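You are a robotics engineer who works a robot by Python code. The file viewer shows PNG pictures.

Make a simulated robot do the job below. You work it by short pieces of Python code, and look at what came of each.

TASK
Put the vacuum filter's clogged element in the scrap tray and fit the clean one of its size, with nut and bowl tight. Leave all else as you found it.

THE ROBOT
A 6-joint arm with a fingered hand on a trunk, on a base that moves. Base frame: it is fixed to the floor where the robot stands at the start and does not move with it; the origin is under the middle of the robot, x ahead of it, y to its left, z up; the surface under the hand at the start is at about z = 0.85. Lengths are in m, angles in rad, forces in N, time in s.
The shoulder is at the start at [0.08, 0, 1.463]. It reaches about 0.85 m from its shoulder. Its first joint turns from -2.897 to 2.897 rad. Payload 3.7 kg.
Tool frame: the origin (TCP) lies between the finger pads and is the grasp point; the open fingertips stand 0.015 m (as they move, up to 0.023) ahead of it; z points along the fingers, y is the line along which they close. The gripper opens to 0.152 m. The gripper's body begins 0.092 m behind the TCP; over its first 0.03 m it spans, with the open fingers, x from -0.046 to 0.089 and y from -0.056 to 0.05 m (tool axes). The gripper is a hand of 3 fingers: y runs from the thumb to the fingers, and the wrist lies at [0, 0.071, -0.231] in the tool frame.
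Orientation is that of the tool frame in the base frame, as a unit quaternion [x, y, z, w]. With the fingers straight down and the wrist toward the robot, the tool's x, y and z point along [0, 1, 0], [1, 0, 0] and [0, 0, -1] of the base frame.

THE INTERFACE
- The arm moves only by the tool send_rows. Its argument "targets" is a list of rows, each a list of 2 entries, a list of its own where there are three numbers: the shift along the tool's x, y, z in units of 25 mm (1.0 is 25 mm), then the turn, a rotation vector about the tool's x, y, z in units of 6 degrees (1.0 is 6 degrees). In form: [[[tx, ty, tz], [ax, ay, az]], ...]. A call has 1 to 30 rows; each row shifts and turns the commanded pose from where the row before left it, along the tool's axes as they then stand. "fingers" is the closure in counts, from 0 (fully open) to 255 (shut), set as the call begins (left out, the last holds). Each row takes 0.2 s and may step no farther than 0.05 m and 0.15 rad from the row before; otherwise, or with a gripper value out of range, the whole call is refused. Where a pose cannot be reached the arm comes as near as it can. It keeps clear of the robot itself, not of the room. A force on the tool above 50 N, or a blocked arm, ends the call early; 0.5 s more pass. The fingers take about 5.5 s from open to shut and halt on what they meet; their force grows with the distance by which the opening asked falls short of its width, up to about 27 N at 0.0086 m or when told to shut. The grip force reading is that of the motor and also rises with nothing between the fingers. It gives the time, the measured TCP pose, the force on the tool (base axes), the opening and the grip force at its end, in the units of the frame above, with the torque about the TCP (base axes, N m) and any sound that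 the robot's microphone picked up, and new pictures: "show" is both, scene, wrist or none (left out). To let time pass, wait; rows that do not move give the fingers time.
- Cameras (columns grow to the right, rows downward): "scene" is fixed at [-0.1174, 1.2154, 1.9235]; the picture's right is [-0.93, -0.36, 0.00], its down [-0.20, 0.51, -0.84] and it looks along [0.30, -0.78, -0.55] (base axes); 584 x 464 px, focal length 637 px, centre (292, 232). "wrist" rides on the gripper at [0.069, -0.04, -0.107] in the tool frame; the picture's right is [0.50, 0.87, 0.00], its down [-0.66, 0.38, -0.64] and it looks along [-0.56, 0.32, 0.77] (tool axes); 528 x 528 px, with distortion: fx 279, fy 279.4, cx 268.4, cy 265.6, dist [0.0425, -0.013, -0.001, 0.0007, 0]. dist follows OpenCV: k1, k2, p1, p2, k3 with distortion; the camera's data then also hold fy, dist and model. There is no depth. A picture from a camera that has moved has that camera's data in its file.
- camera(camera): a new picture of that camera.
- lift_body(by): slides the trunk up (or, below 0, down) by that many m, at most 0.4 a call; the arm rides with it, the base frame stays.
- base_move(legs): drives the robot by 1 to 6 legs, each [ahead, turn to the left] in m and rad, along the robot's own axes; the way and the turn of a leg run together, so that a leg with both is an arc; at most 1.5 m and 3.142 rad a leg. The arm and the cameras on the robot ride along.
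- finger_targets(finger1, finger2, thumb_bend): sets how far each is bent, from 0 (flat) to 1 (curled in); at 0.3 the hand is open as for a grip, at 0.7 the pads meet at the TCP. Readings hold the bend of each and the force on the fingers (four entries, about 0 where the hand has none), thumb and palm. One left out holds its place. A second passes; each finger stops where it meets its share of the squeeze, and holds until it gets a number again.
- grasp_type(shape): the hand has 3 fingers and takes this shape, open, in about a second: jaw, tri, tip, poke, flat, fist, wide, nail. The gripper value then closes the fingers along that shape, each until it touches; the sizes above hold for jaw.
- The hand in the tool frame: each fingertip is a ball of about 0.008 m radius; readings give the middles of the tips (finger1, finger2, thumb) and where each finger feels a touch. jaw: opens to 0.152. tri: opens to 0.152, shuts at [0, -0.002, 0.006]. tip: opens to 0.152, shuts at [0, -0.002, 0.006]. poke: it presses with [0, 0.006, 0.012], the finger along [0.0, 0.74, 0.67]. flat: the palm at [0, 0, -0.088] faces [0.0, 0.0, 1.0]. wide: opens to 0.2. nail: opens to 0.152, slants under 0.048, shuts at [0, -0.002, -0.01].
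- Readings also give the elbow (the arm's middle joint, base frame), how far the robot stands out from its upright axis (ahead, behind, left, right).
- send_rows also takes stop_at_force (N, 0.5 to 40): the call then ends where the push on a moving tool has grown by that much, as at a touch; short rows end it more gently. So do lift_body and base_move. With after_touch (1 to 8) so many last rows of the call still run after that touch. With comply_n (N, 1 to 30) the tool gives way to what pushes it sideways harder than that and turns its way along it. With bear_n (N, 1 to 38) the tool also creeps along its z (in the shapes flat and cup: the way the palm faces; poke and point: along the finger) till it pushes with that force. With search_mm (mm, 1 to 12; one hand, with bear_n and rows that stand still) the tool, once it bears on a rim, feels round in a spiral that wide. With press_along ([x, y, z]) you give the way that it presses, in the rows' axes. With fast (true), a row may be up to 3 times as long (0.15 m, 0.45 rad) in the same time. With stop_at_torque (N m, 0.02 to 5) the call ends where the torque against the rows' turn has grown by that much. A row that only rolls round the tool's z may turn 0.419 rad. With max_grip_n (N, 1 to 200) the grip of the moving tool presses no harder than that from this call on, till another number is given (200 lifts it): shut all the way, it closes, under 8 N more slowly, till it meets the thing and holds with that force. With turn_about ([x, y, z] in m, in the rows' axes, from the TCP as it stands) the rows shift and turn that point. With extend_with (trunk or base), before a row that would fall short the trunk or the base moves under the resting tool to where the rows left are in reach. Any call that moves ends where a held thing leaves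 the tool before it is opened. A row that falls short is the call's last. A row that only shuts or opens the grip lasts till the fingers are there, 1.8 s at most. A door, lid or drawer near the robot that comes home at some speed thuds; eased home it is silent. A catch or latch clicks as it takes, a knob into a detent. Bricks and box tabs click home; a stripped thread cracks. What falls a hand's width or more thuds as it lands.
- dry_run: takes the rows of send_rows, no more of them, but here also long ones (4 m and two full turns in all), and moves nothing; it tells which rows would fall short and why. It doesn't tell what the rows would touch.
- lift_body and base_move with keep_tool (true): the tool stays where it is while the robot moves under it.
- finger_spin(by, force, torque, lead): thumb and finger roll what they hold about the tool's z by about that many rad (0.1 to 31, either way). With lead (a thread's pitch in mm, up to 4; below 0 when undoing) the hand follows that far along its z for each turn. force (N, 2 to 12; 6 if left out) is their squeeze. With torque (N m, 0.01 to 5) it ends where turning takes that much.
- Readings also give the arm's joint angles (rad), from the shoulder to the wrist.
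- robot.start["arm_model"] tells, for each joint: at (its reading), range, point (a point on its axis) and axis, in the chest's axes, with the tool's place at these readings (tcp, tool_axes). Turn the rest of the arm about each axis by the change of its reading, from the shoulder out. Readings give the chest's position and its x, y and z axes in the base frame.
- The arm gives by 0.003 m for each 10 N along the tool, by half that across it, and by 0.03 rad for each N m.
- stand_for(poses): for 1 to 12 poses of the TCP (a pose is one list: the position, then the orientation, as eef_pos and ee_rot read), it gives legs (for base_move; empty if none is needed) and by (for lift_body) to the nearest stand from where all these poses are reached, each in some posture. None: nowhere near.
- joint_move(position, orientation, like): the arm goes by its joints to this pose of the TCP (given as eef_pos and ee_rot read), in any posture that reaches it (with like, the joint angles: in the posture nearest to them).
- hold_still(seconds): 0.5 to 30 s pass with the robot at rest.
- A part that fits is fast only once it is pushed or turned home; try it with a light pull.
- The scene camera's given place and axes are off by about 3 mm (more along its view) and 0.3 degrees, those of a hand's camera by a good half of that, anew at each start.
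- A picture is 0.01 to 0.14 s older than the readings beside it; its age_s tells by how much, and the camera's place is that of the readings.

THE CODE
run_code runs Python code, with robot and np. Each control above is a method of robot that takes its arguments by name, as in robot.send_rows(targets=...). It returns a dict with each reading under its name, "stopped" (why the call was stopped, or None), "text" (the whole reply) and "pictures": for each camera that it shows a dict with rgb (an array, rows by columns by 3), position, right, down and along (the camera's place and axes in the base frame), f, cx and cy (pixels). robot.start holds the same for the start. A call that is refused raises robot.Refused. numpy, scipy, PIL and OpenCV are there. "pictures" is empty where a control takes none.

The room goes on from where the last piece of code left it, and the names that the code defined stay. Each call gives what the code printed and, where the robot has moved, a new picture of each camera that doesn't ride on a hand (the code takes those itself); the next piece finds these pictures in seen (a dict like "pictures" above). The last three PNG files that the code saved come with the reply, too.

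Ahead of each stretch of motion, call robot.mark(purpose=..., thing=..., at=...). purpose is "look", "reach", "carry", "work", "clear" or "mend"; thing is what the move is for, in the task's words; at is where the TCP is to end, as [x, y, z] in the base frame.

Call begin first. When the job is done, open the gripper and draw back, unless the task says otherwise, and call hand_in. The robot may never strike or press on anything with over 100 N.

Request:
begin()

```text
The code runs in /workdir/runs/start0.
time: 0.0
eef_pos: [0.2393, -0.4383, 0.9881]
ee_rot: [0.708, 0.706, 0.0, 0.0]
contact_force: [0.2, -0.6, 0.2]
ft_torque: [0.04, 0.04, 0.0]
gripper_width: 0.1518
grasp_force: 0.0
shape: jaw
bend: [0.3, 0.3, 0.3]
finger forces: [0.0, 0.0, 0.1, 0.0, 0.0, 0.0]
fingertips: [[0.0729, 0.0418, 0.0054], [-0.0734, 0.042, 0.006], [-0.0002, -0.0825, 0.0061]]
joint angles: [1.086, 0.637, 0.0, 1.098, -0.677, -2.005, -1.295]
elbow: [0.1854, -0.2061, 1.2103]
trunk travel left (down, up): [-0.823, 0.017]
robot x, y, heading: [-0.0029, 0.0009, 0.003]
stands out: [0.368, 0.268, 0.304, 0.523]
chest position: [0.0004, 0.0001, 1.4637]
chest axes: [[1.0, 0.0, 0.0], [0.0, 1.0, 0.0002], [0.0, -0.0002, 1.0]]
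at 0 s; pictures: scene
```

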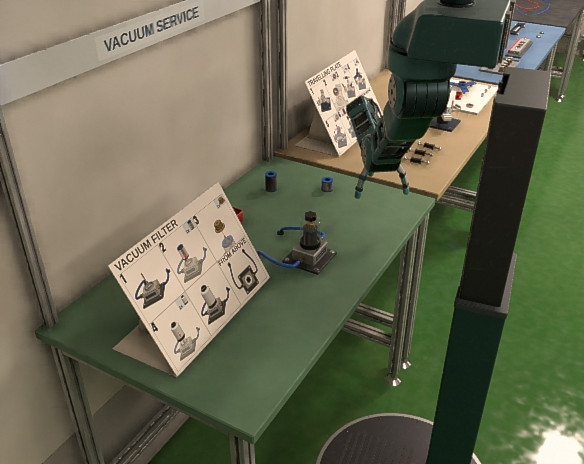

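```python
from PIL import Image
import json
print({k:v for k,v in robot.start.items() if k not in('pictures','text')})
r=robot.camera(camera='scene'); s=r['pictures']['scene']
print({k:v for k,v in s.items() if k!='rgb'})
im=Image.fromarray(s['rgb']); 
im.crop((90,150,370,390)).resize((1400,1200),Image.LANCZOS).save('a.png')
r=robot.camera(camera='wrist'); w=r['pictures']['wrist']
print({k:v for k,v in w.items() if k!='rgb'})
Image.fromarray(w['rgb']).resize((1056,1056),Image.LANCZOS).save('b.png')
```

```text
{'stopped': None, 'time': 0.0, 'eef_pos': [0.2393, -0.4383, 0.9881], 'ee_rot': [0.708, 0.706, 0.0, 0.0], 'contact_force': [0.2, -0.6, 0.2], 'ft_torque': [0.04, 0.04, 0.0], 'gripper_width': 0.1518, 'grasp_force': 0.0, 'shape': 'jaw', 'bend': [0.3, 0.3, 0.3], 'finger forces': [0.0, 0.0, 0.1, 0.0, 0.0, 0.0], 'fingertips': [[0.0729, 0.0418, 0.0054], [-0.0734, 0.042, 0.006], [-0.0002, -0.0825, 0.0061]], 'joint angles': [1.086, 0.637, 0.0, 1.098, -0.677, -2.005, -1.295], 'elbow': [0.1854, -0.2061, 1.2103], 'trunk travel left (down, up)': [-0.823, 0.017], 'robot x, y, heading': [-0.0029, 0.0009, 0.003], 'stands out': [0.368, 0.268, 0.304, 0.523], 'chest position': [0.0004, 0.0001, 1.4637], 'chest axes': [[1.0, 0.0, 0.0], [0.0, 1.0, 0.0002], [0.0, -0.0002, 1.0]], 'arm_model': {'at': [1.08577, 0.63792, 0.0, 1.09799, -0.67771, -2.00573, -1.29521], 'range': [[-2.86234, 2.86234], [-1.15192, 2.16421], [0.0, 0.0], [0.03491, 2.56563], [-2.86234, 2.86234], [-2.00713, 0.95993], [-3.00197, 3.00197]], 'point': [[0.08, 0.0002, 0.0983], [0.08, 0.0002, 0.0001], [0.1084, -0.0537, -0.0822], [0.1879, -0.2045, -0.2532], [0.2291, -0.2827, -0.2741], [0.311, -0.438, -0.2448], [0.266, -0.438, -0.2984]], 'axis': [[0.0, -0.0002, -1.0], [-0.8846, -0.4663, 0.0001], [0.0, 0.0, 0.0], [-0.8846, -0.4663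, 0.0001], [0.46, -0.8726, 0.1643], [-0.7372, -0.2721, 0.6185], [-0.6427, -0.0001, -0.7661]], 'slides': [False, False, False, False, False, False, False], 'tcp': [0.2403, -0.438, -0.4754], 'tool_axes': [[-0.0001, 1.0, -0.0001], [1.0, 0.0001, 0.0001], [0.0001, -0.0001, -1.0]]}}
{'position': array([-0.1174,  1.2154,  1.9235]), 'right': array([-0.9347, -0.3554,  0.    ]), 'down': array([-0.1953,  0.5138, -0.8354]), 'along': array([ 0.2969, -0.7808, -0.5497]), 'f': 637.4, 'cx': 292.0, 'cy': 232.0, 'age_s': 0.098}
{'position': array([ 0.2015, -0.3694,  1.0948]), 'right': array([8.660e-01, 5.001e-01, 7.000e-04]), 'down': array([ 0.3831, -0.6644,  0.6418]), 'along': array([ 0.3214, -0.5555, -0.7669]), 'f': 279.0, 'cx': 268.4, 'cy': 265.6, 'fy': 279.4, 'dist': array([ 0.0425, -0.013 , -0.001 ,  0.0007,  0.    ]), 'model': 'radial', 'age_s': 0.047}
at 0 s; pictures: a.png, b.png
```

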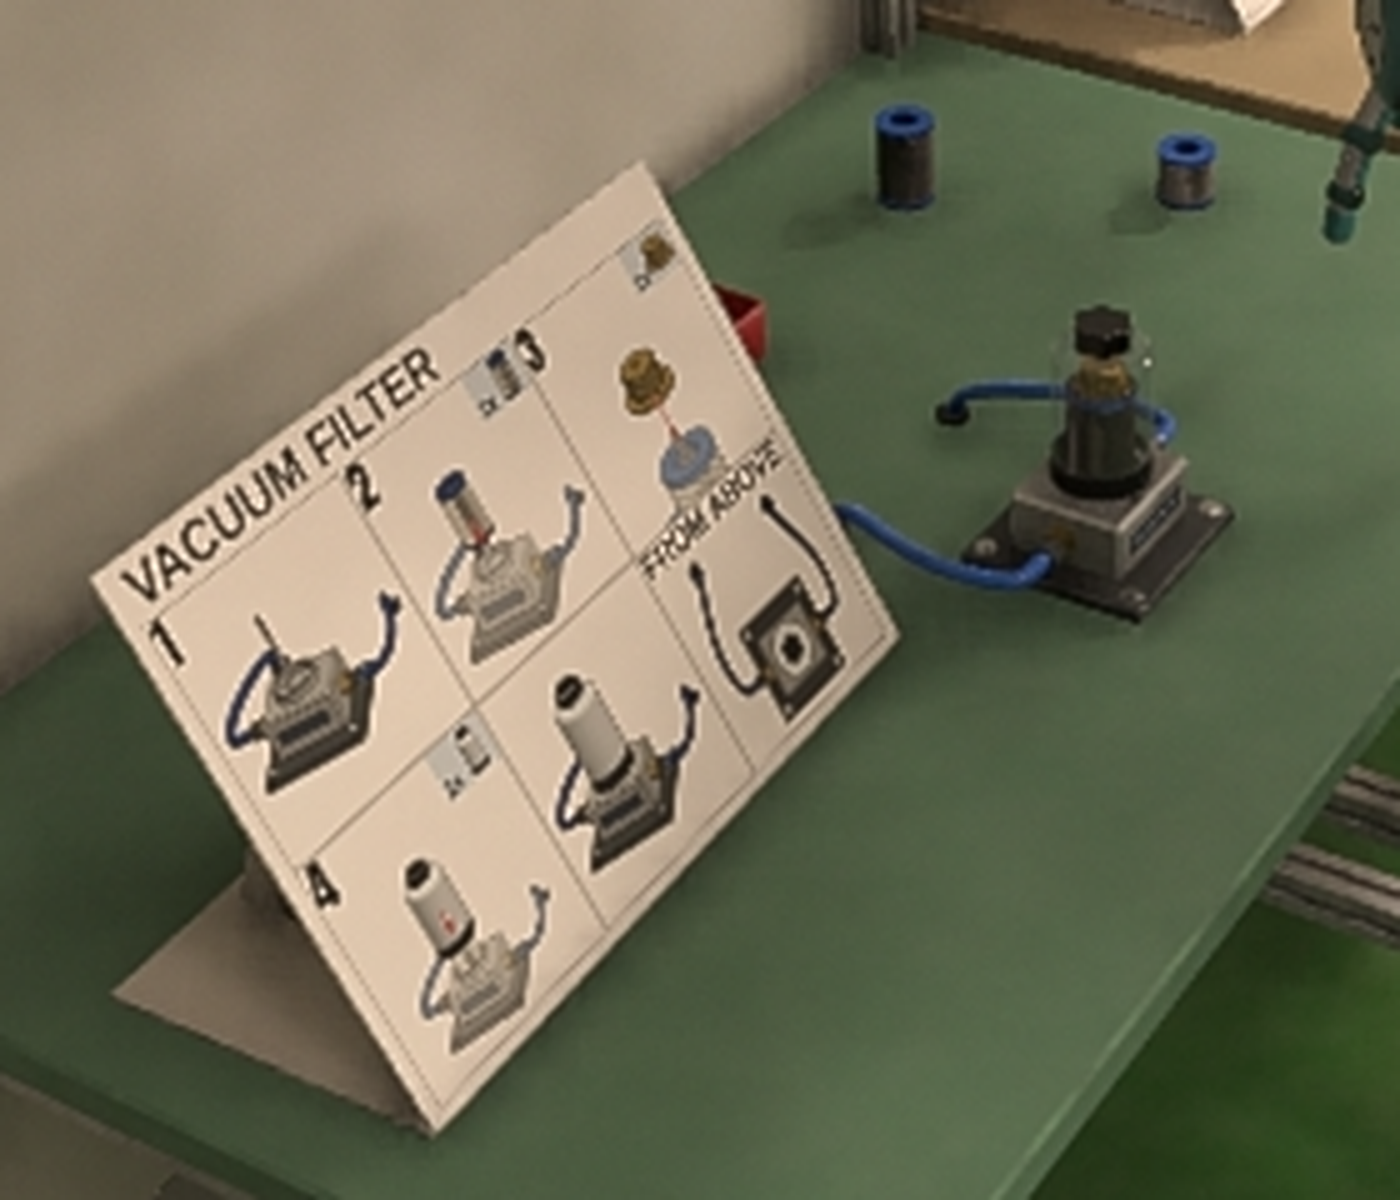

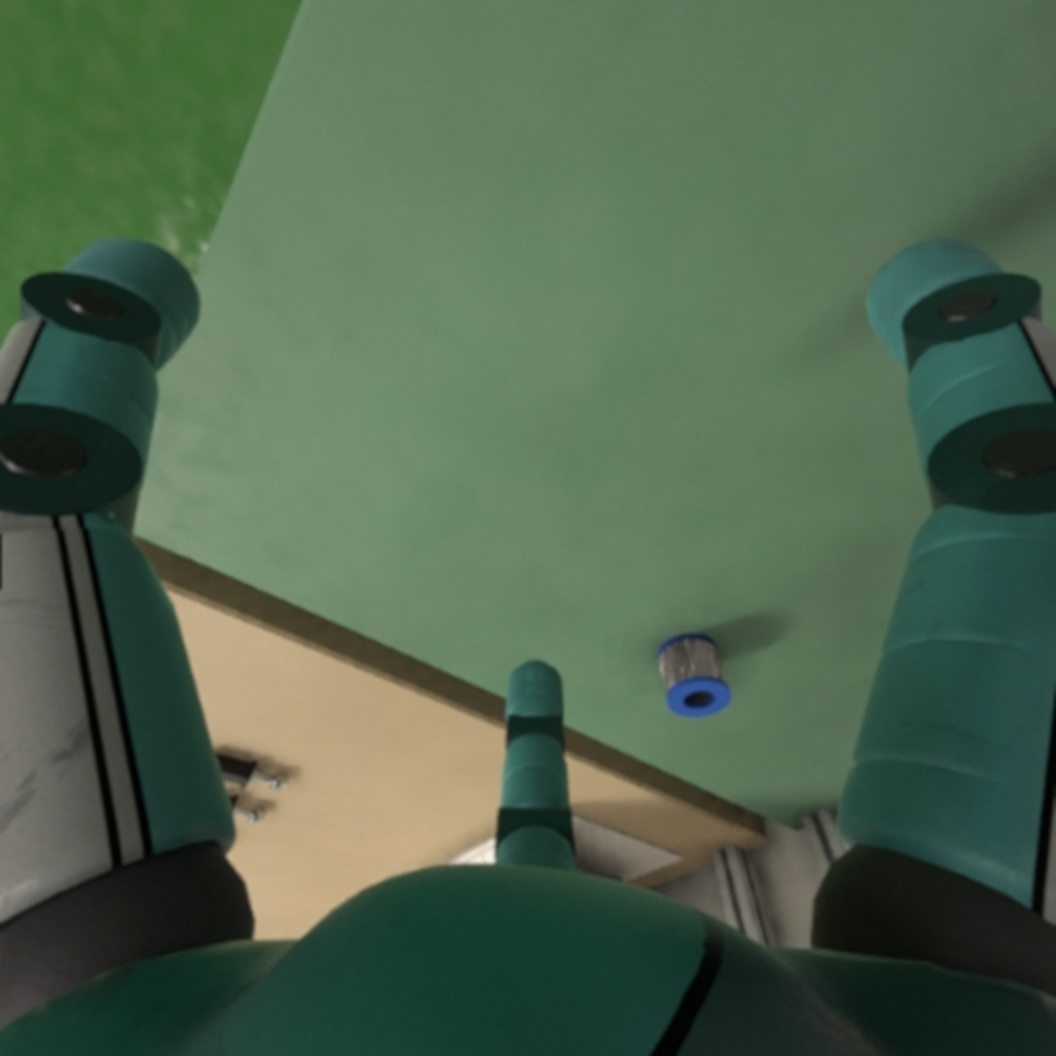

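```python
import cv2
from scipy.spatial.transform import Rotation as Rot
def avg(cam,n=8):
    ps=[robot.camera(camera=cam)['pictures'][cam] for _ in range(n)]
    p=dict(ps[-1]); p['rgb']=np.mean([q['rgb'].astype(float) for q in ps],0)
    return p
def ray(p,u,v):
    if 'dist' in p:
        K=np.array([[p['f'],0,p['cx']],[0,p['fy'],p['cy']],[0,0,1]])
        x,y=cv2.undistortPointsIter(np.array([[[u,v]]],float),K,np.array(p['dist']),None,None,(3,50,1e-9))[0,0]
    else: x,y=(u-p['cx'])/p['f'],(v-p['cy'])/p['f']
    d=x*np.array(p['right'])+y*np.array(p['down'])+np.array(p['along'])
    return np.array(p['position']),d/np.linalg.norm(d)
def onz(p,u,v,z):
    o,d=ray(p,u,v); return o+d*(z-o[2])/d[2]
def proj(p,P):
    P=np.atleast_2d(P)-np.array(p['position'])
    c=np.stack([P@np.array(p['right']),P@np.array(p['down']),P@np.array(p['along'])],1)
    if 'dist' in p:
        K=np.array([[p['f'],0,p['cx']],[0,p['fy'],p['cy']],[0,0,1]])
        return cv2.projectPoints(c,np.zeros(3),np.zeros(3),K,np.array(p['dist']))[0][:,0]
    return c[:,:2]/c[:,2:]*p['f']+[p['cx'],p['cy']]
def crop(p,box,k,name,gamma=1.0,grid=10,pts=None):
    a=np.clip(p['rgb'],0,255)/255.
    a=(a**gamma*255).astype(np.uint8)
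    x0,y0,x1,y1=box
    im=np.array(Image.fromarray(a).crop(box).resize(((x1-x0)*k,(y1-y0)*k),Image.BICUBIC))
    if grid:
        for x in range((x0//grid+1)*grid,x1,grid):
            X=int((x-x0+.5)*k); cv2.line(im,(X,0),(X,8),(255,255,0),1); cv2.putText(im,str(x),(X-12,20),0,.4,(255,255,0),1)
        for y in range((y0//grid+1)*grid,y1,grid):
            Y=int((y-y0+.5)*k); cv2.line(im,(0,Y),(8,Y),(255,255,0),1); cv2.putText(im,str(y),(10,Y+4),0,.4,(255,255,0),1)
    if pts is not None:
        for u,v in pts: cv2.circle(im,(int((u-x0+.5)*k),int((v-y0+.5)*k)),1,(255,0,255),-1)
    Image.fromarray(im).save(name)
S0=avg('scene',16); W0=avg('wrist',8)
crop(S0,(265,195,345,285),13,'a.png',0.7)
crop(S0,(225,160,345,235),10,'b.png',0.7)
crop(W0,(310,295,390,375),12,'c.png',0.8)
for n,uv in dict(tall=(271,190),short=(327,190),f1=(317,274),f2=(336,253),f3=(283,262),tray=(242,222),edge1=(256,436),edge2=(436,199),c1=(177,377),c2=(270,277)).items(): print(n,onz(S0,*uv,0.85))
print(onz(W0,343,327,0.85))
```

```text
tall [ 0.62169396 -0.52716028  0.85      ]
short [ 0.44347685 -0.59492359  0.85      ]
f1 [ 0.32171313 -0.13526246  0.85      ]
f2 [ 0.30280063 -0.25084934  0.85      ]
f3 [ 0.4310073  -0.15440569  0.85      ]
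tray [ 0.62938819 -0.3070075   0.85      ]
edge1 [0.25991613 0.43197577 0.85      ]
edge2 [ 0.08576073 -0.66620598  0.85      ]
c1 [0.49370804 0.3449876  0.85      ]
c2 [ 0.43881018 -0.07605389  0.85      ]
[ 0.44995037 -0.59136363  0.85      ]
at 0 s; pictures: a.png, b.png, c.png
```

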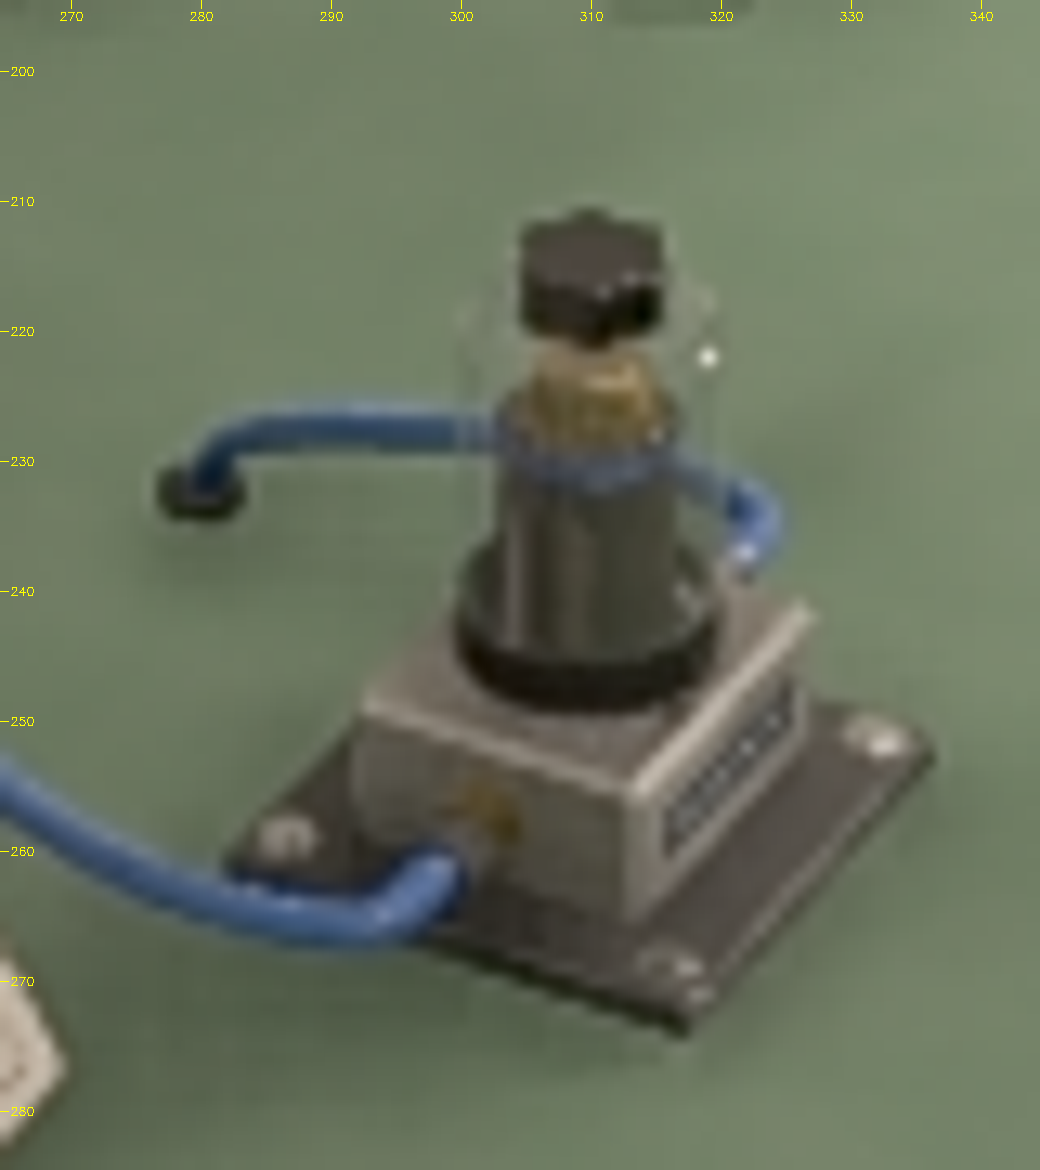

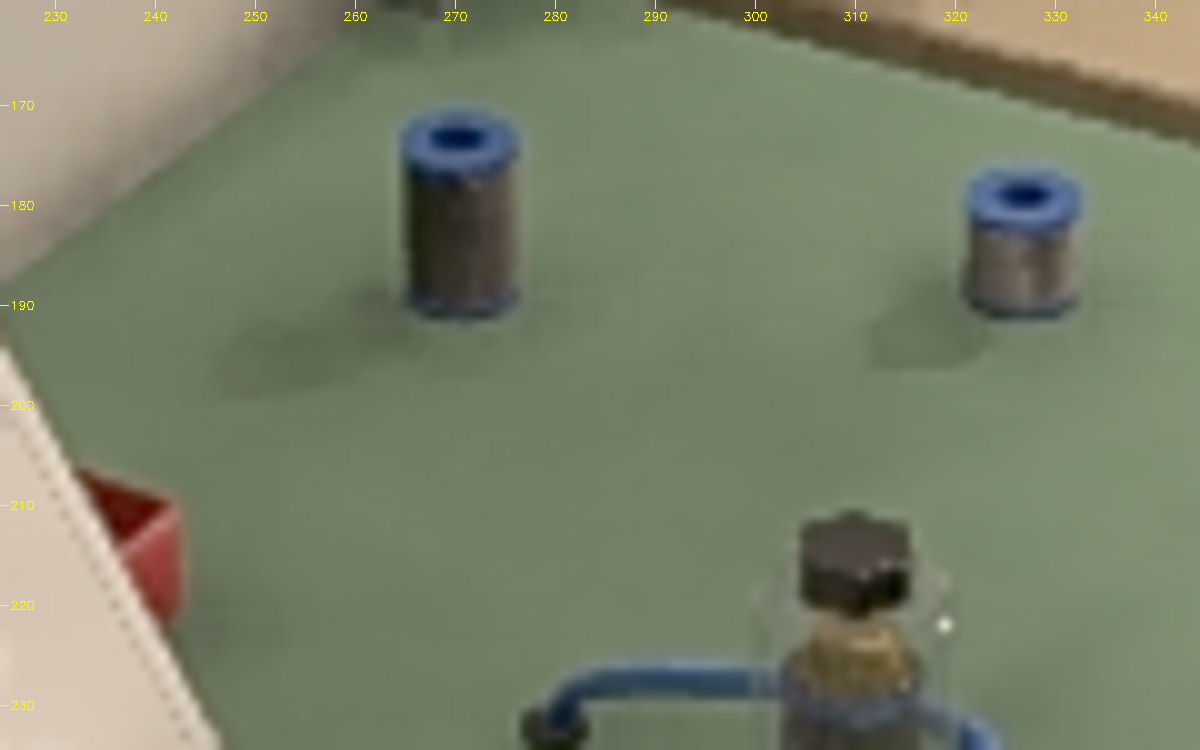

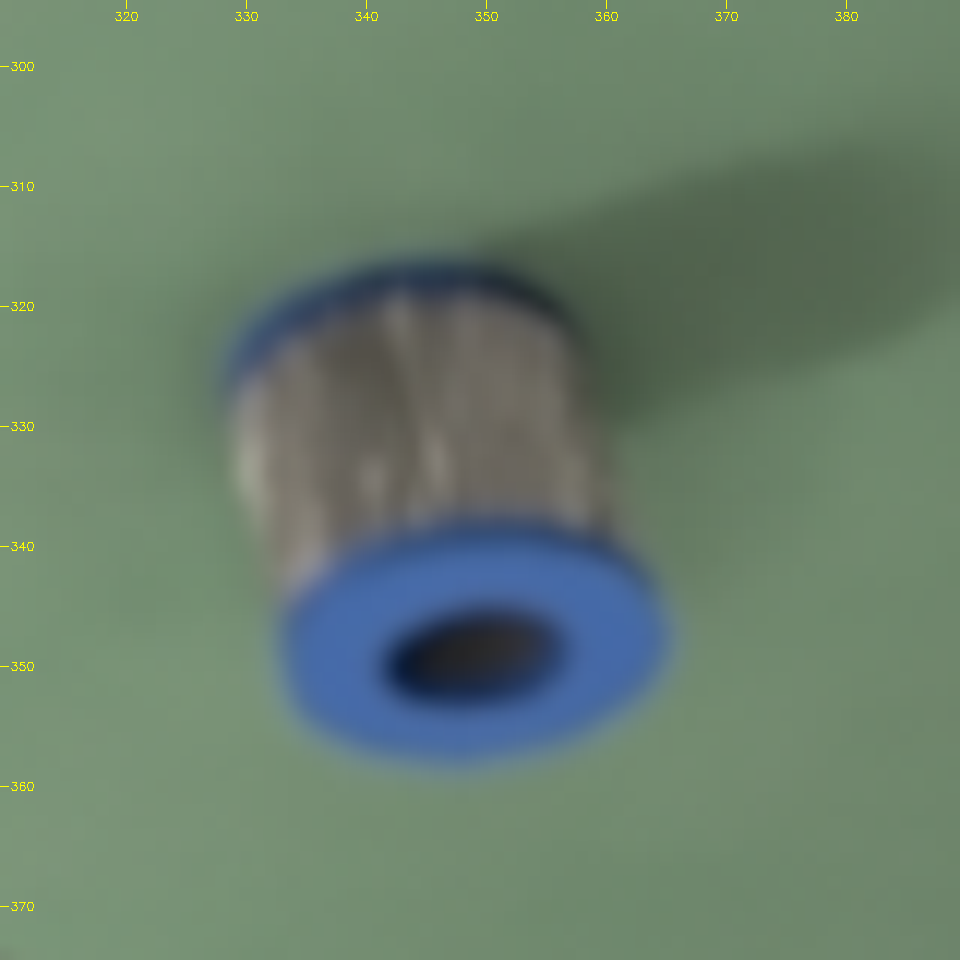

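```python
from scipy.optimize import least_squares
am=robot.start['arm_model']
AT=np.array(am['at']);RG=np.array(am['range']);PT=np.array(am['point']);AX=np.array(am['axis'])
def fk(q,chest=np.array([0.0004,0.0001,1.4637])):
    R=np.eye(3);t=np.zeros(3);pts=[]
    for i in range(7):
        pts.append(R@PT[i]+t+chest)
        if i==2: continue
        Ri=Rot.from_rotvec(AX[i]/np.linalg.norm(AX[i])*(q[i]-AT[i])).as_matrix()
        t=t+R@(PT[i]-Ri@PT[i]); R=R@Ri
    return R@np.array(am['tcp'])+t+chest, R@np.array(am['tool_axes']).T, np.array(pts)
R0=np.array([[0,1,0],[1,0,0],[0,0,-1.]]).T
def Ryaw(deg): return Rot.from_euler('z',deg,degrees=True).as_matrix()@R0
idx=[0,1,3,4,5,6]
def ik(p,R,q0,chest=np.array([0.0004,0.0001,1.4637])):
    def f(x):
        q=np.zeros(7);q[idx]=x
        P,Q,_=fk(q,chest)
        return np.r_[P-p,0.2*Rot.from_matrix(Q@R.T).as_rotvec()]
    x0=np.clip(np.array(q0)[idx],RG[idx,0]+1e-4,RG[idx,1]-1e-4)
    s=least_squares(f,x0,bounds=(RG[idx,0],RG[idx,1]))
    q=np.zeros(7);q[idx]=s.x
    return q,np.linalg.norm(s.fun)
def onaxis(p,u,v,xy):
    o,d=ray(p,u,v); t=((np.array(xy)-o[:2])@d[:2])/(d[:2]@d[:2]); return o+t*d
c=(onz(S0,336.5,251.5,.855)+onz(S0,281.5,260,.855))/2;print(c)
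for n,uv in dict(knobtop=(310,214.2),knobbot=(310,218),nuttop=(310,222),eltop=(310,227),blocktop=(309.7,245)).items(): print(n,onaxis(S0,*uv,c[:2]))
for b,t in (((270.7,188.5),(270.3,173.3)),((326.5,188.5),(326.8,179))):
    B=onz(S0,*b,.85);print(B,onaxis(S0,*t,B[:2]))
for name,p in dict(knob=[.366,-.2,.965],high=[.366,-.2,1.08],tall=[.62,-.535,.89],tray=[.68,-.25,.9],table=[.3,-.38,.87]).items():
    print(name)
    for sg in (1,-1):
        q=AT.copy()
        for y in range(0,361*sg,30*sg):
            q,e=ik(np.array(p),Ryaw(y),q)
            print('  ',y,q[idx].round(2),round(e,4))
            if e>0.05: break
```

```text
[ 0.36889117 -0.20365263  0.855     ]
knobtop [ 0.36894126 -0.20363547  0.99583882]
knobbot [ 0.36875997 -0.20369758  0.98344426]
nuttop [ 0.3685676  -0.20376344  0.97029351]
eltop [ 0.36832488 -0.20384644  0.95370336]
blocktop [ 0.36823976 -0.20387553  0.89252321]
[ 0.6266031  -0.53638364  0.85      ] [ 0.62684823 -0.53627949  0.90865236]
[ 0.44831389 -0.60417436  0.85      ] [ 0.44838873 -0.60415109  0.88685617]
knob
   0 [ 0.57  0.14  1.64 -0.43 -2.01 -0.81] 0.0872
   0 [ 0.57  0.14  1.64 -0.43 -2.01 -0.81] 0.0872
high
   0 [ 0.58 -0.01  2.14 -0.52 -2.01 -0.98] 0.1478
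   0 [ 0.58 -0.01  2.14 -0.52 -2.01 -0.98] 0.1478
tall
   0 [ 0.74  0.99  0.24 -0.46 -1.18 -0.55] 0.192
   0 [ 0.74  0.99  0.24 -0.46 -1.18 -0.55] 0.192
tray
   0 [ 0.36  0.98  0.24 -0.23 -1.45 -0.3 ] 0.1225
   0 [ 0.36  0.98  0.24 -0.23 -1.45 -0.3 ] 0.1225
table
   0 [ 0.92  0.69  0.53 -0.54 -1.68 -0.85] 0.0
   30 [ 0.89  0.5   0.9  -0.69 -1.54 -1.34] 0.0
   60 [ 0.9   0.35  1.15 -0.68 -1.28 -1.81] 0.0
   90 [ 0.95  0.25  1.3  -0.46 -1.   -2.38] 0.0
   120 [ 1.    0.21  1.34 -0.12 -0.86 -3.  ] 0.0145
   150 [ 0.83  0.17  1.29 -0.35 -0.7  -3.  ] 0.097
   0 [ 0.92  0.69  0.53 -0.54 -1.68 -0.85] 0.0
   -30 [ 0.98  0.84  0.24 -0.29 -1.68 -0.4 ] 0.0081
   -60 [ 1.05  0.84  0.24  0.   -1.73  0.  ] 0.0125
   -90 [ 1.12  0.84  0.24  0.29 -1.68  0.4 ] 0.0081
   -120 [ 1.18  0.91  0.03  0.54 -1.44  0.71] 0.0024
   -150 [ 1.21  0.89  0.03  0.74 -1.25  1.04] 0.0209
   -180 [ 1.22  0.87  0.03  0.86 -1.    1.41] 0.0424
   -210 [ 1.17  0.86  0.03  0.78 -0.67  1.93] 0.0618
at 0 s; pictures: none, as the robot has not moved
```

```python
CH0=np.array([0.0004,0.0001,1.4637])
def margin(q): return np.min(np.minimum(q[idx]-RG[idx,0],RG[idx,1]-q[idx]))
def ikbest(p,R,ch):
    best=None
    a=-np.arctan2(p[1]-ch[1],p[0]-ch[0]-.08)
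    for q0 in ([a,.4,0,1.2,-.6,-1.3,-1.6],[a,.4,0,1.2,.6,-1.3,1.6],[a,.4,0,1.2,-.2,-1.1,-2.7]):
        q,e=ik(np.array(p),R,q0,ch)
        if best is None or e<best[1]-1e-5: best=(q,e)
        if e<1e-4: break
    return best
yaws=list(range(-180,180,20))
print('          ',' '.join('%4d'%y for y in yaws))
for dz in (0,-.08,-.16,-.24):
    print('dz',dz)
    for name,p in dict(knob=[.369,-.204,.99],high=[.369,-.204,1.1],el=[.369,-.204,.94],tall=[.627,-.536,.895],tray=[.68,-.25,.9],table=[.36,-.38,.865],tabh=[.3,-.38,.96]).items():
        out=[]
        for y in yaws:
            q,e=ikbest(p,Ryaw(y),CH0+[0,0,dz])
            out.append('%4.2f'%margin(q) if e<1e-3 else '   -')
        print('%-10s'%name,' '.join(out))
```

```text
-180 -160 -140 -120 -100  -80  -60  -40  -20    0   20   40   60   80  100  120  140  160
dz 0
knob       0.48 0.31 0.12    -    -    -    -    -    -    -    -    - 0.03 0.22 0.40 0.32    - 0.15
high       0.09    -    -    -    -    -    -    -    -    -    -    -    -    - 0.04 0.13    - 0.06
el         0.59 0.46 0.25 0.06    -    -    -    -    -    -    -    - 0.16 0.36 0.56 0.39    - 0.19
tall          -    -    -    -    -    -    -    -    -    -    -    -    -    -    -    -    -    -
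tray          -    -    -    -    -    -    -    -    -    -    -    -    -    -    -    -    -    -
table      0.88 0.71 0.31    -    -    -    -    -    -    -    - 0.53 0.77 0.95 0.57 0.04 0.25 0.74
tabh       0.46 0.27 0.09    -    -    -    -    -    -    - 0.09 0.27 0.46 0.63 0.27    - 0.27 0.63
dz -0.08
knob       0.20 0.07    -    -    -    -    -    -    -    -    -    -    - 0.00 0.14 0.22    - 0.08
high          -    -    -    -    -    -    -    -    -    -    -    -    -    -    -    -    -    -
el         0.37 0.22 0.04    -    -    -    -    -    -    -    -    -    - 0.13 0.30 0.29    - 0.13
tall          -    -    -    -    -    -    -    -    -    -    -    -    -    -    -    -    -    -
tray          -    -    -    -    -    -    -    -    -    -    -    -    -    -    -    -    -    -
table      0.61 0.43 0.27 0.14 0.07    -    -    - 0.10 0.09 0.18 0.33 0.50 0.68 0.43 0.00 0.16 0.57
tabh       0.24 0.07    -    -    -    -    -    -    -    -    - 0.07 0.24 0.38 0.20    - 0.20 0.38
dz -0.16
knob          -    -    -    -    -    -    -    -    -    -    -    -    -    -    -    -    -    -
high          -    -    -    -    -    -    -    -    -    -    -    -    -    -    -    -    -    -
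el         0.09    -    -    -    -    -    -    -    -    -    -    -    -    - 0.04 0.13    - 0.06
tall          -    -    -    -    -    -    -    -    -    -    -    -    -    -    -    -    -    -
tray          -    -    -    -    -    -    -    -    -    -    -    -    -    -    -    - 0.20    -
table      0.38 0.22 0.05    -    -    -    -    -    -    -    - 0.11 0.28 0.44 0.33    - 0.11 0.45
tabh       0.04    -    -    -    -    -    -    -    -    -    -    - 0.04 0.15 0.13    - 0.13 0.15
dz -0.24
knob          -    -    -    -    -    -    -    -    -    -    -    -    -    -    -    -    -    -
high          -    -    -    -    -    -    -    -    -    -    -    -    -    -    -    -    -    -
el            -    -    -    -    -    -    -    -    -    -    -    -    -    -    -    -    -    -
tall          -    -    -    -    -    -    -    -    -    -    -    -    -    -    -    -    -    -
tray       0.33 0.27    -    -    -    -    -    -    -    -    -    -    -    -    - 0.45 0.22    -
table      0.18 0.04    -    -    -    -    -    -    -    -    -    - 0.09 0.22 0.24    - 0.06 0.28
tabh          -    -    -    -    -    -    -    -    -    -    -    -    -    -    -    -    -    -
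at 0 s; pictures: none, as the robot has not moved
```

```python
from scipy.interpolate import CubicSpline, PchipInterpolator
last=dict(robot.start)
def pose(r=None):
    r=r or last
    return np.array(r['eef_pos']),Rot.from_quat(r['ee_rot']).as_matrix()
def yaw_of(R): return np.degrees(np.arctan2(R[1,1],R[0,1]))
def rep(r):
    global last
    if 'eef_pos' in r: last=r
    p,R=pose(r)
    print('t',r['time'],'stop:',r['stopped'],'p',p,'yaw %.1f'%yaw_of(R),'z',R[:,2].round(3),'F',r['contact_force'],'T',r['ft_torque'],'w',r['gripper_width'],'gf',r['grasp_force'])
    print('  ff',r.get('finger forces'),'tips',r.get('fingertips'),'q',r.get('joint angles'),'chest',r.get('chest position'))
    ex={k:v for k,v in r.items() if k not in robot.start and k not in('pictures','text')}
    if ex: print('  ',ex)
    return r
def rows_from(poses,start):
    p,R=start; rows=[]
    for P,Q in poses:
        rows.append([list(map(float,R.T@(P-p)/.025)),list(map(float,np.degrees(Rot.from_matrix(R.T@Q).as_rotvec())/6))]); p,R=P,Q
    return rows
def path(wps,start=None,v=0.035,w=7.5,minrows=2):
    "wps: [x,y,z,yaw]; eased, flowing"
    p,R=start or pose()
    y0=yaw_of(R); y0+=360*round((wps[0][3]-y0)/360)
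    W=np.array([[*p,y0]]+[list(x) for x in wps],float)
    d=np.maximum(np.linalg.norm(np.diff(W[:,:3],axis=0),axis=1)/v,np.abs(np.diff(W[:,3]))/w)+1e-6
    s=np.r_[0,np.cumsum(d)]
    D=PchipInterpolator(s,W)(np.linspace(0,s[-1],400))
    d=np.maximum(np.linalg.norm(np.diff(D[:,:3],axis=0),axis=1)/v,np.abs(np.diff(D[:,3]))/w)+1e-9
    s=np.r_[0,np.cumsum(d)];L=s[-1]
    n=minrows
    while True:
        wt=np.array([min(1,(i+1)/2.5,(n-i)/2.5) for i in range(n)])
        if wt.sum()>=L: break
        n+=1
    ss=np.cumsum(wt)/wt.sum()*L
    X=np.stack([np.interp(ss,s,D[:,k]) for k in range(4)],1)
    return [(x[:3],Ryaw(x[3])) for x in X]
def check(poses):
    q=np.array(last['joint angles']);ch=np.array(last['chest position']);A=np.array(last['chest axes']).T
    for P,Q in poses:
        q,e=ik(A.T@(P-ch)+ch,A.T@Q,q,ch); print(P.round(3),round(yaw_of(Q)),q[idx].round(2),round(e,4))
cmd=(np.array([.2403,-.438,.9883]),R0)
ps=path([[.275,-.37,1.005,55],[.335,-.265,1.04,95],[.369,-.204,1.04,110]],cmd)
check(ps)
print(robot.dry_run(targets=rows_from(ps,cmd))['text'])
o,d=ray(S0,218,182)
sol=np.linalg.solve(np.stack([d,-np.array([.991,-.13,0]),-np.array([0,0,1])],1),np.array([.439,-.076,.85])-o);print(sol,o+d*sol[0])
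```

```text
[ 0.241 -0.437  0.988] 3 [ 1.08  0.62  1.13 -0.69 -1.99 -1.34] 0.0
[ 0.242 -0.433  0.989] 9 [ 1.07  0.59  1.19 -0.71 -1.96 -1.44] 0.0
[ 0.245 -0.426  0.99 ] 16 [ 1.05  0.55  1.27 -0.72 -1.92 -1.55] 0.0
[ 0.249 -0.419  0.992] 23 [ 1.03  0.5   1.36 -0.73 -1.88 -1.66] 0.0
[ 0.254 -0.409  0.994] 30 [ 1.01  0.46  1.44 -0.73 -1.84 -1.76] 0.0
[ 0.26  -0.399  0.997] 37 [ 0.99  0.42  1.52 -0.72 -1.81 -1.86] 0.0
[ 0.266 -0.388  1.   ] 44 [ 0.96  0.38  1.6  -0.7  -1.78 -1.96] 0.0
[ 0.272 -0.376  1.003] 52 [ 0.94  0.34  1.68 -0.68 -1.75 -2.06] 0.0
[ 0.279 -0.363  1.007] 59 [ 0.91  0.3   1.75 -0.65 -1.72 -2.15] 0.0
[ 0.287 -0.348  1.014] 66 [ 0.88  0.27  1.83 -0.62 -1.71 -2.24] 0.0
[ 0.297 -0.33   1.023] 73 [ 0.84  0.24  1.9  -0.59 -1.71 -2.33] 0.0
[ 0.309 -0.31   1.031] 80 [ 0.79  0.22  1.98 -0.56 -1.71 -2.41] 0.0
[ 0.321 -0.289  1.037] 88 [ 0.73  0.19  2.04 -0.53 -1.72 -2.48] 0.0
[ 0.335 -0.266  1.04 ] 95 [ 0.67  0.17  2.09 -0.5  -1.71 -2.53] 0.0
[ 0.349 -0.239  1.04 ] 102 [ 0.59  0.14  2.12 -0.47 -1.71 -2.57] 0.0
[ 0.362 -0.216  1.04 ] 107 [ 0.52  0.12  2.14 -0.46 -1.7  -2.59] 0.0
[ 0.369 -0.204  1.04 ] 110 [ 0.48  0.12  2.15 -0.45 -1.7  -2.59] 0.0
every row is in reach
fingertips at the last pose, as now bent (base frame): [[0.286, -0.19, 1.033], [0.423, -0.14, 1.033], [0.398, -0.283, 1.033]]
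[1.69776776 0.15238611 0.25943138] [ 0.59001463 -0.09581019  1.10943138]
at 0 s; pictures: scene
```

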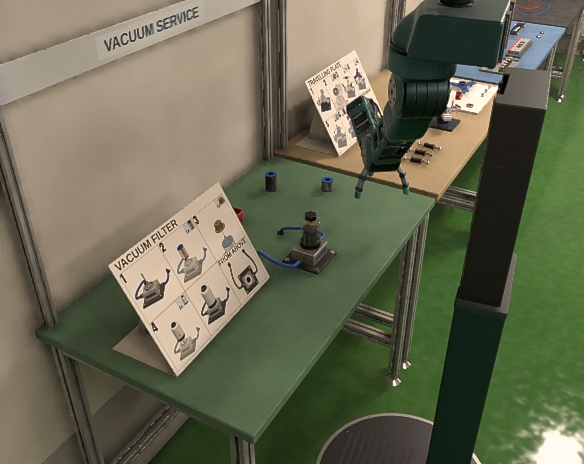

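```python
p0,Rr=cmd
CAMR=Rr.T@np.stack([W0['right'],W0['down'],W0['along']],1); CAMP=np.array([.069,-.04,-.107])
def camat(P,Q):
    c=dict(W0);M=Q@CAMR;c.update(position=P+Q@CAMP,right=M[:,0],down=M[:,1],along=M[:,2]);return c
for i,(P,Q) in enumerate(ps): print(i,proj(camat(P,Q),[[.627,-.536,.88],[.68,-.25,.87],[.369,-.204,.92],[.369,-.204,.99]]).round().tolist())
```

```text
0 [[459.0, 369.0], [751.0, 243.0], [689.0, -2.0], [-7201.0, 3553.0]]
1 [[427.0, 379.0], [695.0, 280.0], [761.0, 3.0], [-643.0, 577.0]]
2 [[388.0, 387.0], [627.0, 315.0], [742.0, 65.0], [689.0, 163.0]]
3 [[351.0, 393.0], [565.0, 341.0], [688.0, 128.0], [818.0, 186.0]]
4 [[314.0, 395.0], [510.0, 359.0], [629.0, 177.0], [760.0, 239.0]]
5 [[277.0, 395.0], [461.0, 371.0], [575.0, 214.0], [681.0, 279.0]]
6 [[241.0, 392.0], [416.0, 379.0], [526.0, 240.0], [609.0, 306.0]]
7 [[204.0, 386.0], [376.0, 384.0], [484.0, 258.0], [548.0, 324.0]]
8 [[166.0, 377.0], [337.0, 385.0], [446.0, 269.0], [495.0, 333.0]]
9 [[125.0, 362.0], [300.0, 382.0], [410.0, 272.0], [447.0, 333.0]]
10 [[81.0, 341.0], [263.0, 374.0], [377.0, 268.0], [404.0, 325.0]]
11 [[33.0, 312.0], [227.0, 364.0], [348.0, 258.0], [367.0, 313.0]]
12 [[-23.0, 275.0], [191.0, 350.0], [322.0, 245.0], [336.0, 297.0]]
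13 [[-91.0, 225.0], [154.0, 333.0], [301.0, 228.0], [309.0, 278.0]]
14 [[-175.0, 151.0], [113.0, 311.0], [283.0, 203.0], [287.0, 251.0]]
15 [[-233.0, 77.0], [80.0, 287.0], [272.0, 176.0], [273.0, 220.0]]
16 [[-238.0, 44.0], [62.0, 273.0], [268.0, 160.0], [268.0, 201.0]]
at 0 s; pictures: none, as the robot has not moved
```

```python
def go(poses,**kw):
    global cmd
    r=robot.send_rows(targets=rows_from(poses,cmd),**kw); rep(r)
    cmd=poses[-1] if not r['stopped'] else pose(r)
    return r
def full(p,name,g=0.85): crop(p,(0,0,p['rgb'].shape[1],p['rgb'].shape[0]),2,name,g,grid=50)
robot.mark(purpose='reach',thing='bowl of the vacuum filter',at=[.369,-.204,.993])
rep(robot.grasp_type(shape='tip'))
r=go(ps[:9])
W1=avg('wrist',8); full(W1,'a.png')
crop(W1,(125,335,215,425),10,'b.png',0.8)
print(r['text'])
```

```text
t 0.9 stop: None p [ 0.2393 -0.4383  0.9881] yaw -0.2 z [ 0.  0. -1.] F [1.0, -0.4, 0.3] T [0.01, -0.01, 0.02] w 0.1518 gf 0.1
  ff [0.1, 0.0, 0.1, 0.0, 0.0, 0.1] tips [[0.0729, 0.0418, 0.0054], [-0.0734, 0.042, 0.006], [-0.0002, -0.0825, 0.0061]] q [1.086, 0.637, 0.0, 1.098, -0.677, -2.005, -1.295] chest [0.0004, 0.0001, 1.4637]
t 3.2 stop: None p [ 0.2786 -0.3634  1.0074] yaw 58.8 z [ 0.001  0.002 -1.   ] F [0.1, -0.4, -0.9] T [-0.01, 0.02, 0.0] w 0.1518 gf 0.1
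  ff [0.0, 0.0, 0.0, 0.0, 0.0, 0.0] tips [[0.0729, 0.0418, 0.0054], [-0.0734, 0.042, 0.006], [-0.0002, -0.0825, 0.0061]] q [0.913, 0.3, 0.0, 1.751, -0.651, -1.721, -2.15] chest [-0.0002, 0.0009, 1.463]
   {"joints allow a turn about the tool's z of": [0.524, -0.873]}
time: 3.2
eef_pos: [0.2786, -0.3634, 1.0074]
ee_rot: [0.269, 0.963, 0.001, 0.0]
contact_force: [0.1, -0.4, -0.9]
ft_torque: [-0.01, 0.02, 0.0]
gripper_width: 0.1518
grasp_force: 0.1
shape: tip
bend: [0.3, 0.3, 0.3]
finger forces: [0.0, 0.0, 0.0, 0.0, 0.0, 0.0]
fingertips: [[0.0729, 0.0418, 0.0054], [-0.0734, 0.042, 0.006], [-0.0002, -0.0825, 0.0061]]
joint angles: [0.913, 0.3, 0.0, 1.751, -0.651, -1.721, -2.15]
elbow: [0.1616, -0.1071, 1.1464]
joints allow a turn about the tool's z of: [0.524, -0.873]
trunk travel left (down, up): [-0.823, 0.017]
robot x, y, heading: [-0.0029, 0.0009, 0.003]
stands out: [0.373, 0.268, 0.304, 0.448]
chest position: [-0.0002, 0.0009, 1.463]
chest axes: [[1.0, 0.0, 0.0001], [0.0, 1.0, -0.0003], [-0.0001, 0.0003, 1.0]]
at 3 s; pictures: scene, a.png, b.png
```

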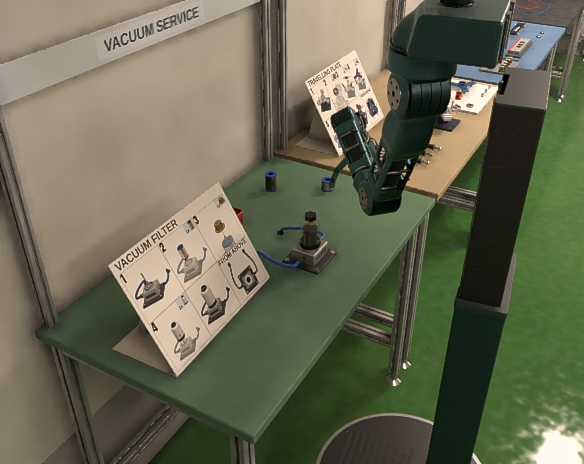

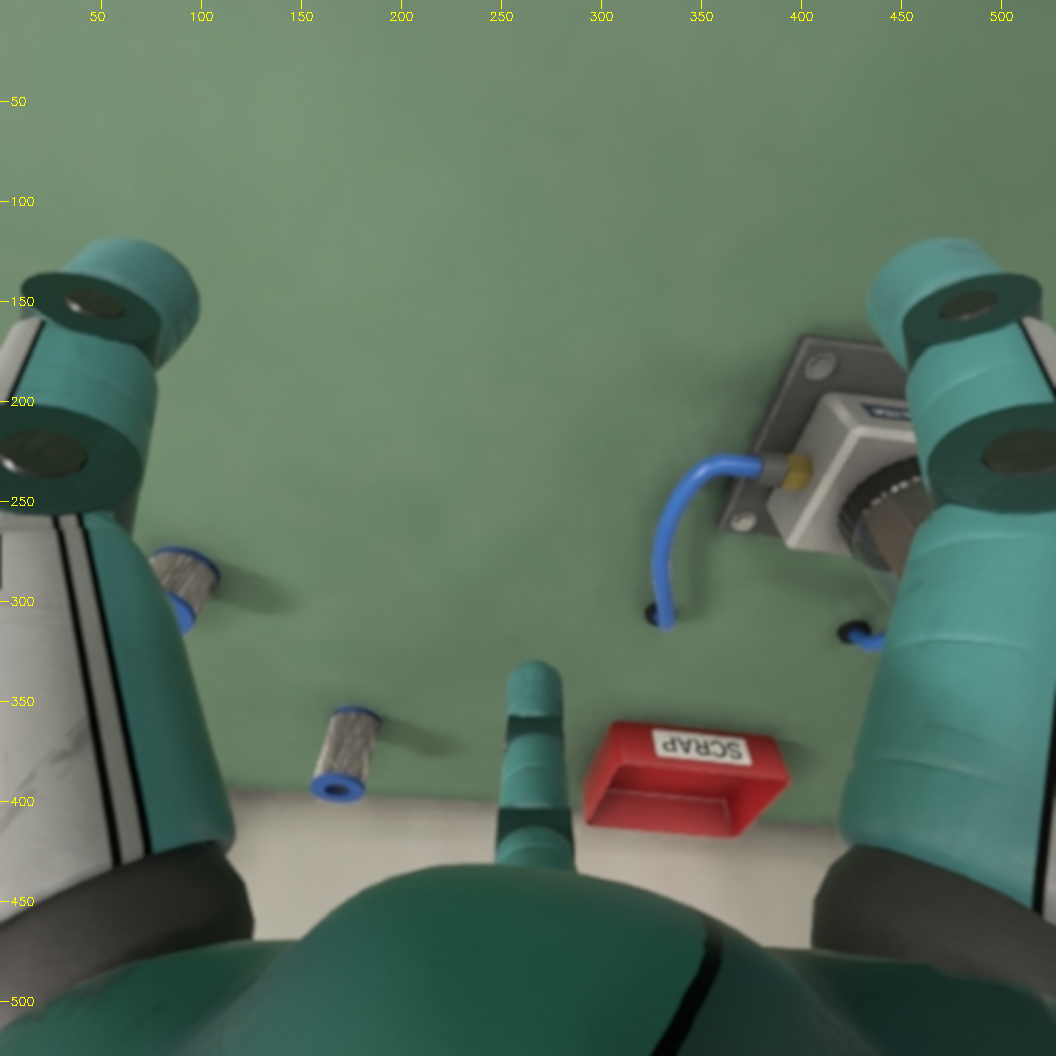

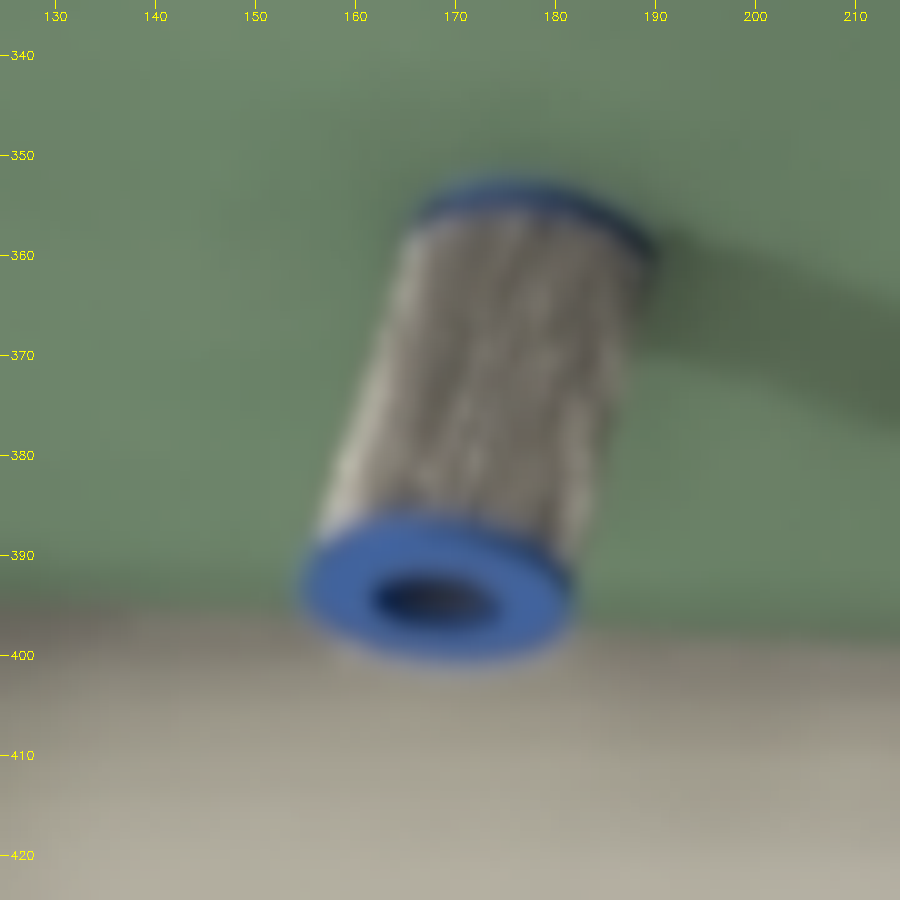

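```python
def tri(*obs):
    A=np.zeros((3,3));b=np.zeros(3);rs=[]
    for p,u,v in obs:
        o,d=ray(p,u,v);M=np.eye(3)-np.outer(d,d);A+=M;b+=M@o;rs.append((o,M))
    X=np.linalg.solve(A,b);return X.round(4),[round(float(np.linalg.norm(M@(X-o))),4) for o,M in rs]
print('tall',tri((W1,168,394.3),(S0,270.3,173.3)))
print('short',tri((W0,349,349.2),(S0,326.8,179)))
print('screw',tri((W1,409.5,182),(S0,332,251)))
print('grommet',tri((W1,330,306),(S0,280,232.3)))
print('traycorner',tri((W1,297,382),(S0,242.3,210.3)))
for uv in ((297,382),(394,388),(368,417),(292,411)): print(onz(W1,*uv,.895))
for uv in ((307,361),(386,368)): print(onz(W1,*uv,.85))
ps=path([[.335,-.265,1.04,95],[.369,-.204,1.04,110]],cmd)
r=go(ps,fingers=100)
W2=avg('wrist',8); full(W2,'a.png')
```

```text
tall (array([ 0.6213, -0.5237,  0.9138]), [0.0019, 0.0019])
short (array([ 0.4411, -0.5831,  0.8961]), [0.0026, 0.0026])
screw (array([ 0.3102, -0.2347,  0.8658]), [0.0002, 0.0002])
grommet (array([ 0.4908, -0.2836,  0.8569]), [0.0013, 0.0013])
traycorner (array([ 0.6352, -0.3235,  0.8853]), [0.0027, 0.0027])
[ 0.62183302 -0.32569056  0.895     ]
[ 0.64146477 -0.17095085  0.895     ]
[ 0.75053869 -0.18976934  0.895     ]
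[ 0.7250851  -0.33011272  0.895     ]
[ 0.63707817 -0.30415779  0.85      ]
[ 0.66054616 -0.16413628  0.85      ]
t 5.4 stop: None p [ 0.3711 -0.2047  1.0393] yaw 109.9 z [ 0.005 -0.003 -1.   ] F [-0.5, 0.3, -0.2] T [0.01, 0.01, 0.02] w 0.0922 gf 0.1
  ff [0.1, 0.0, 0.1, 0.0, 0.0, 0.0] tips [[0.0471, 0.0268, 0.006], [-0.0477, 0.0268, 0.0058], [0.0004, -0.054, 0.006]] q [0.475, 0.117, 0.0, 2.15, -0.457, -1.696, -2.587] chest [-0.0001, 0.0005, 1.463]
   {"joints allow a turn about the tool's z of": [0.698, -0.349]}
at 5 s; pictures: scene, a.png
```

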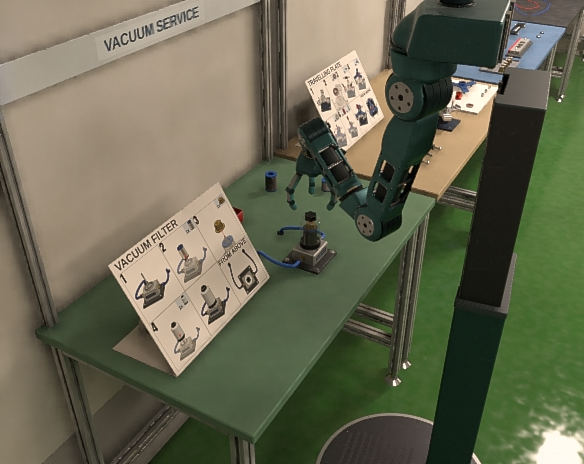

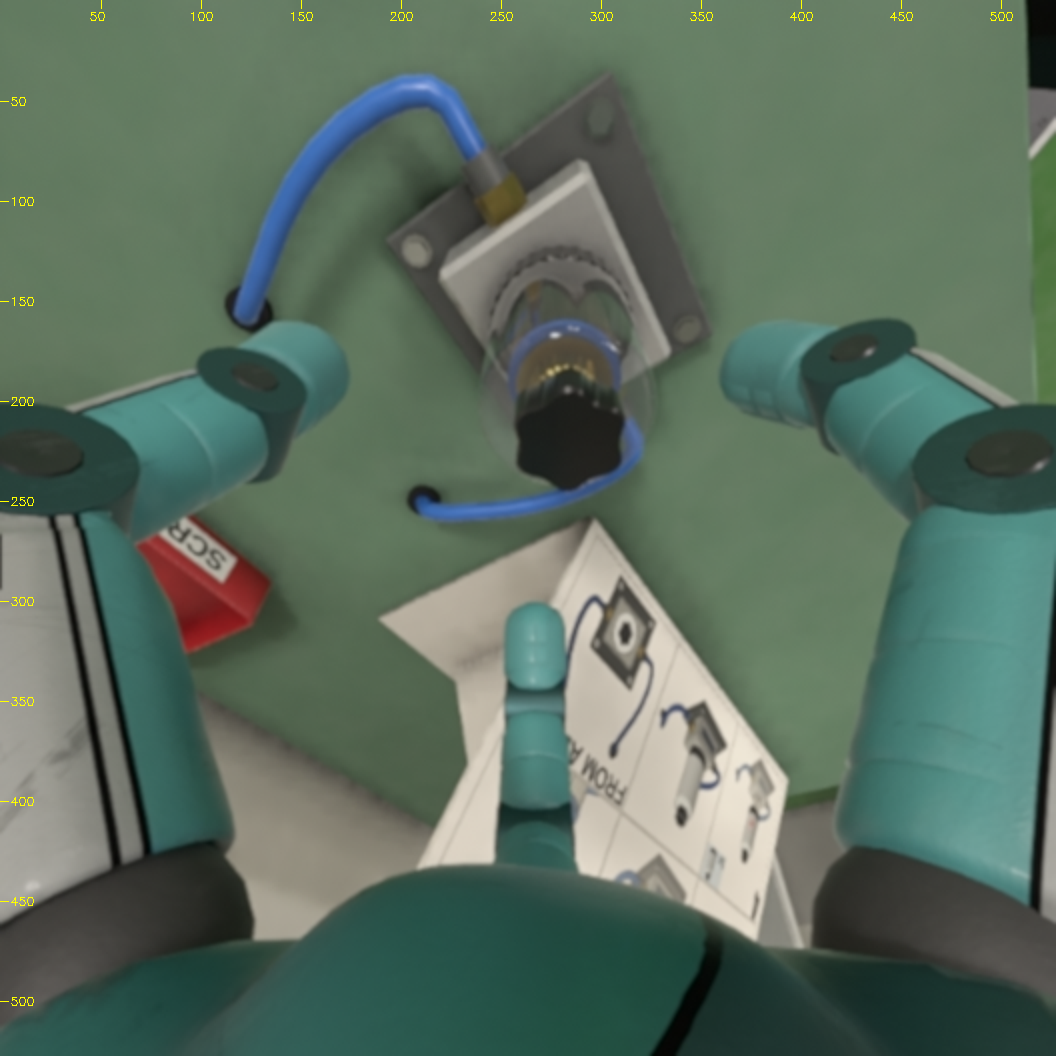

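```python
S2=avg('scene',12)
crop(W2,(225,105,345,255),8,'a.png',0.6)
crop(W2,(100,20,370,270),4,'b.png',0.7,grid=20)
crop(S2,(275,150,345,280),9,'c.png',0.6)
print({k:v for k,v in W2.items() if k!='rgb'})
```

```text
{'position': array([ 0.3182, -0.2642,  1.1447]), 'right': array([-0.7656,  0.6434, -0.0055]), 'down': array([0.4892, 0.5875, 0.6446]), 'along': array([ 0.4179,  0.4908, -0.7645]), 'f': 279.0, 'cx': 268.4, 'cy': 265.6, 'fy': 279.4, 'dist': array([ 0.0425, -0.013 , -0.001 ,  0.0007,  0.    ]), 'model': 'radial', 'age_s': 0.025}
at 5 s; pictures: a.png, b.png, c.png
```

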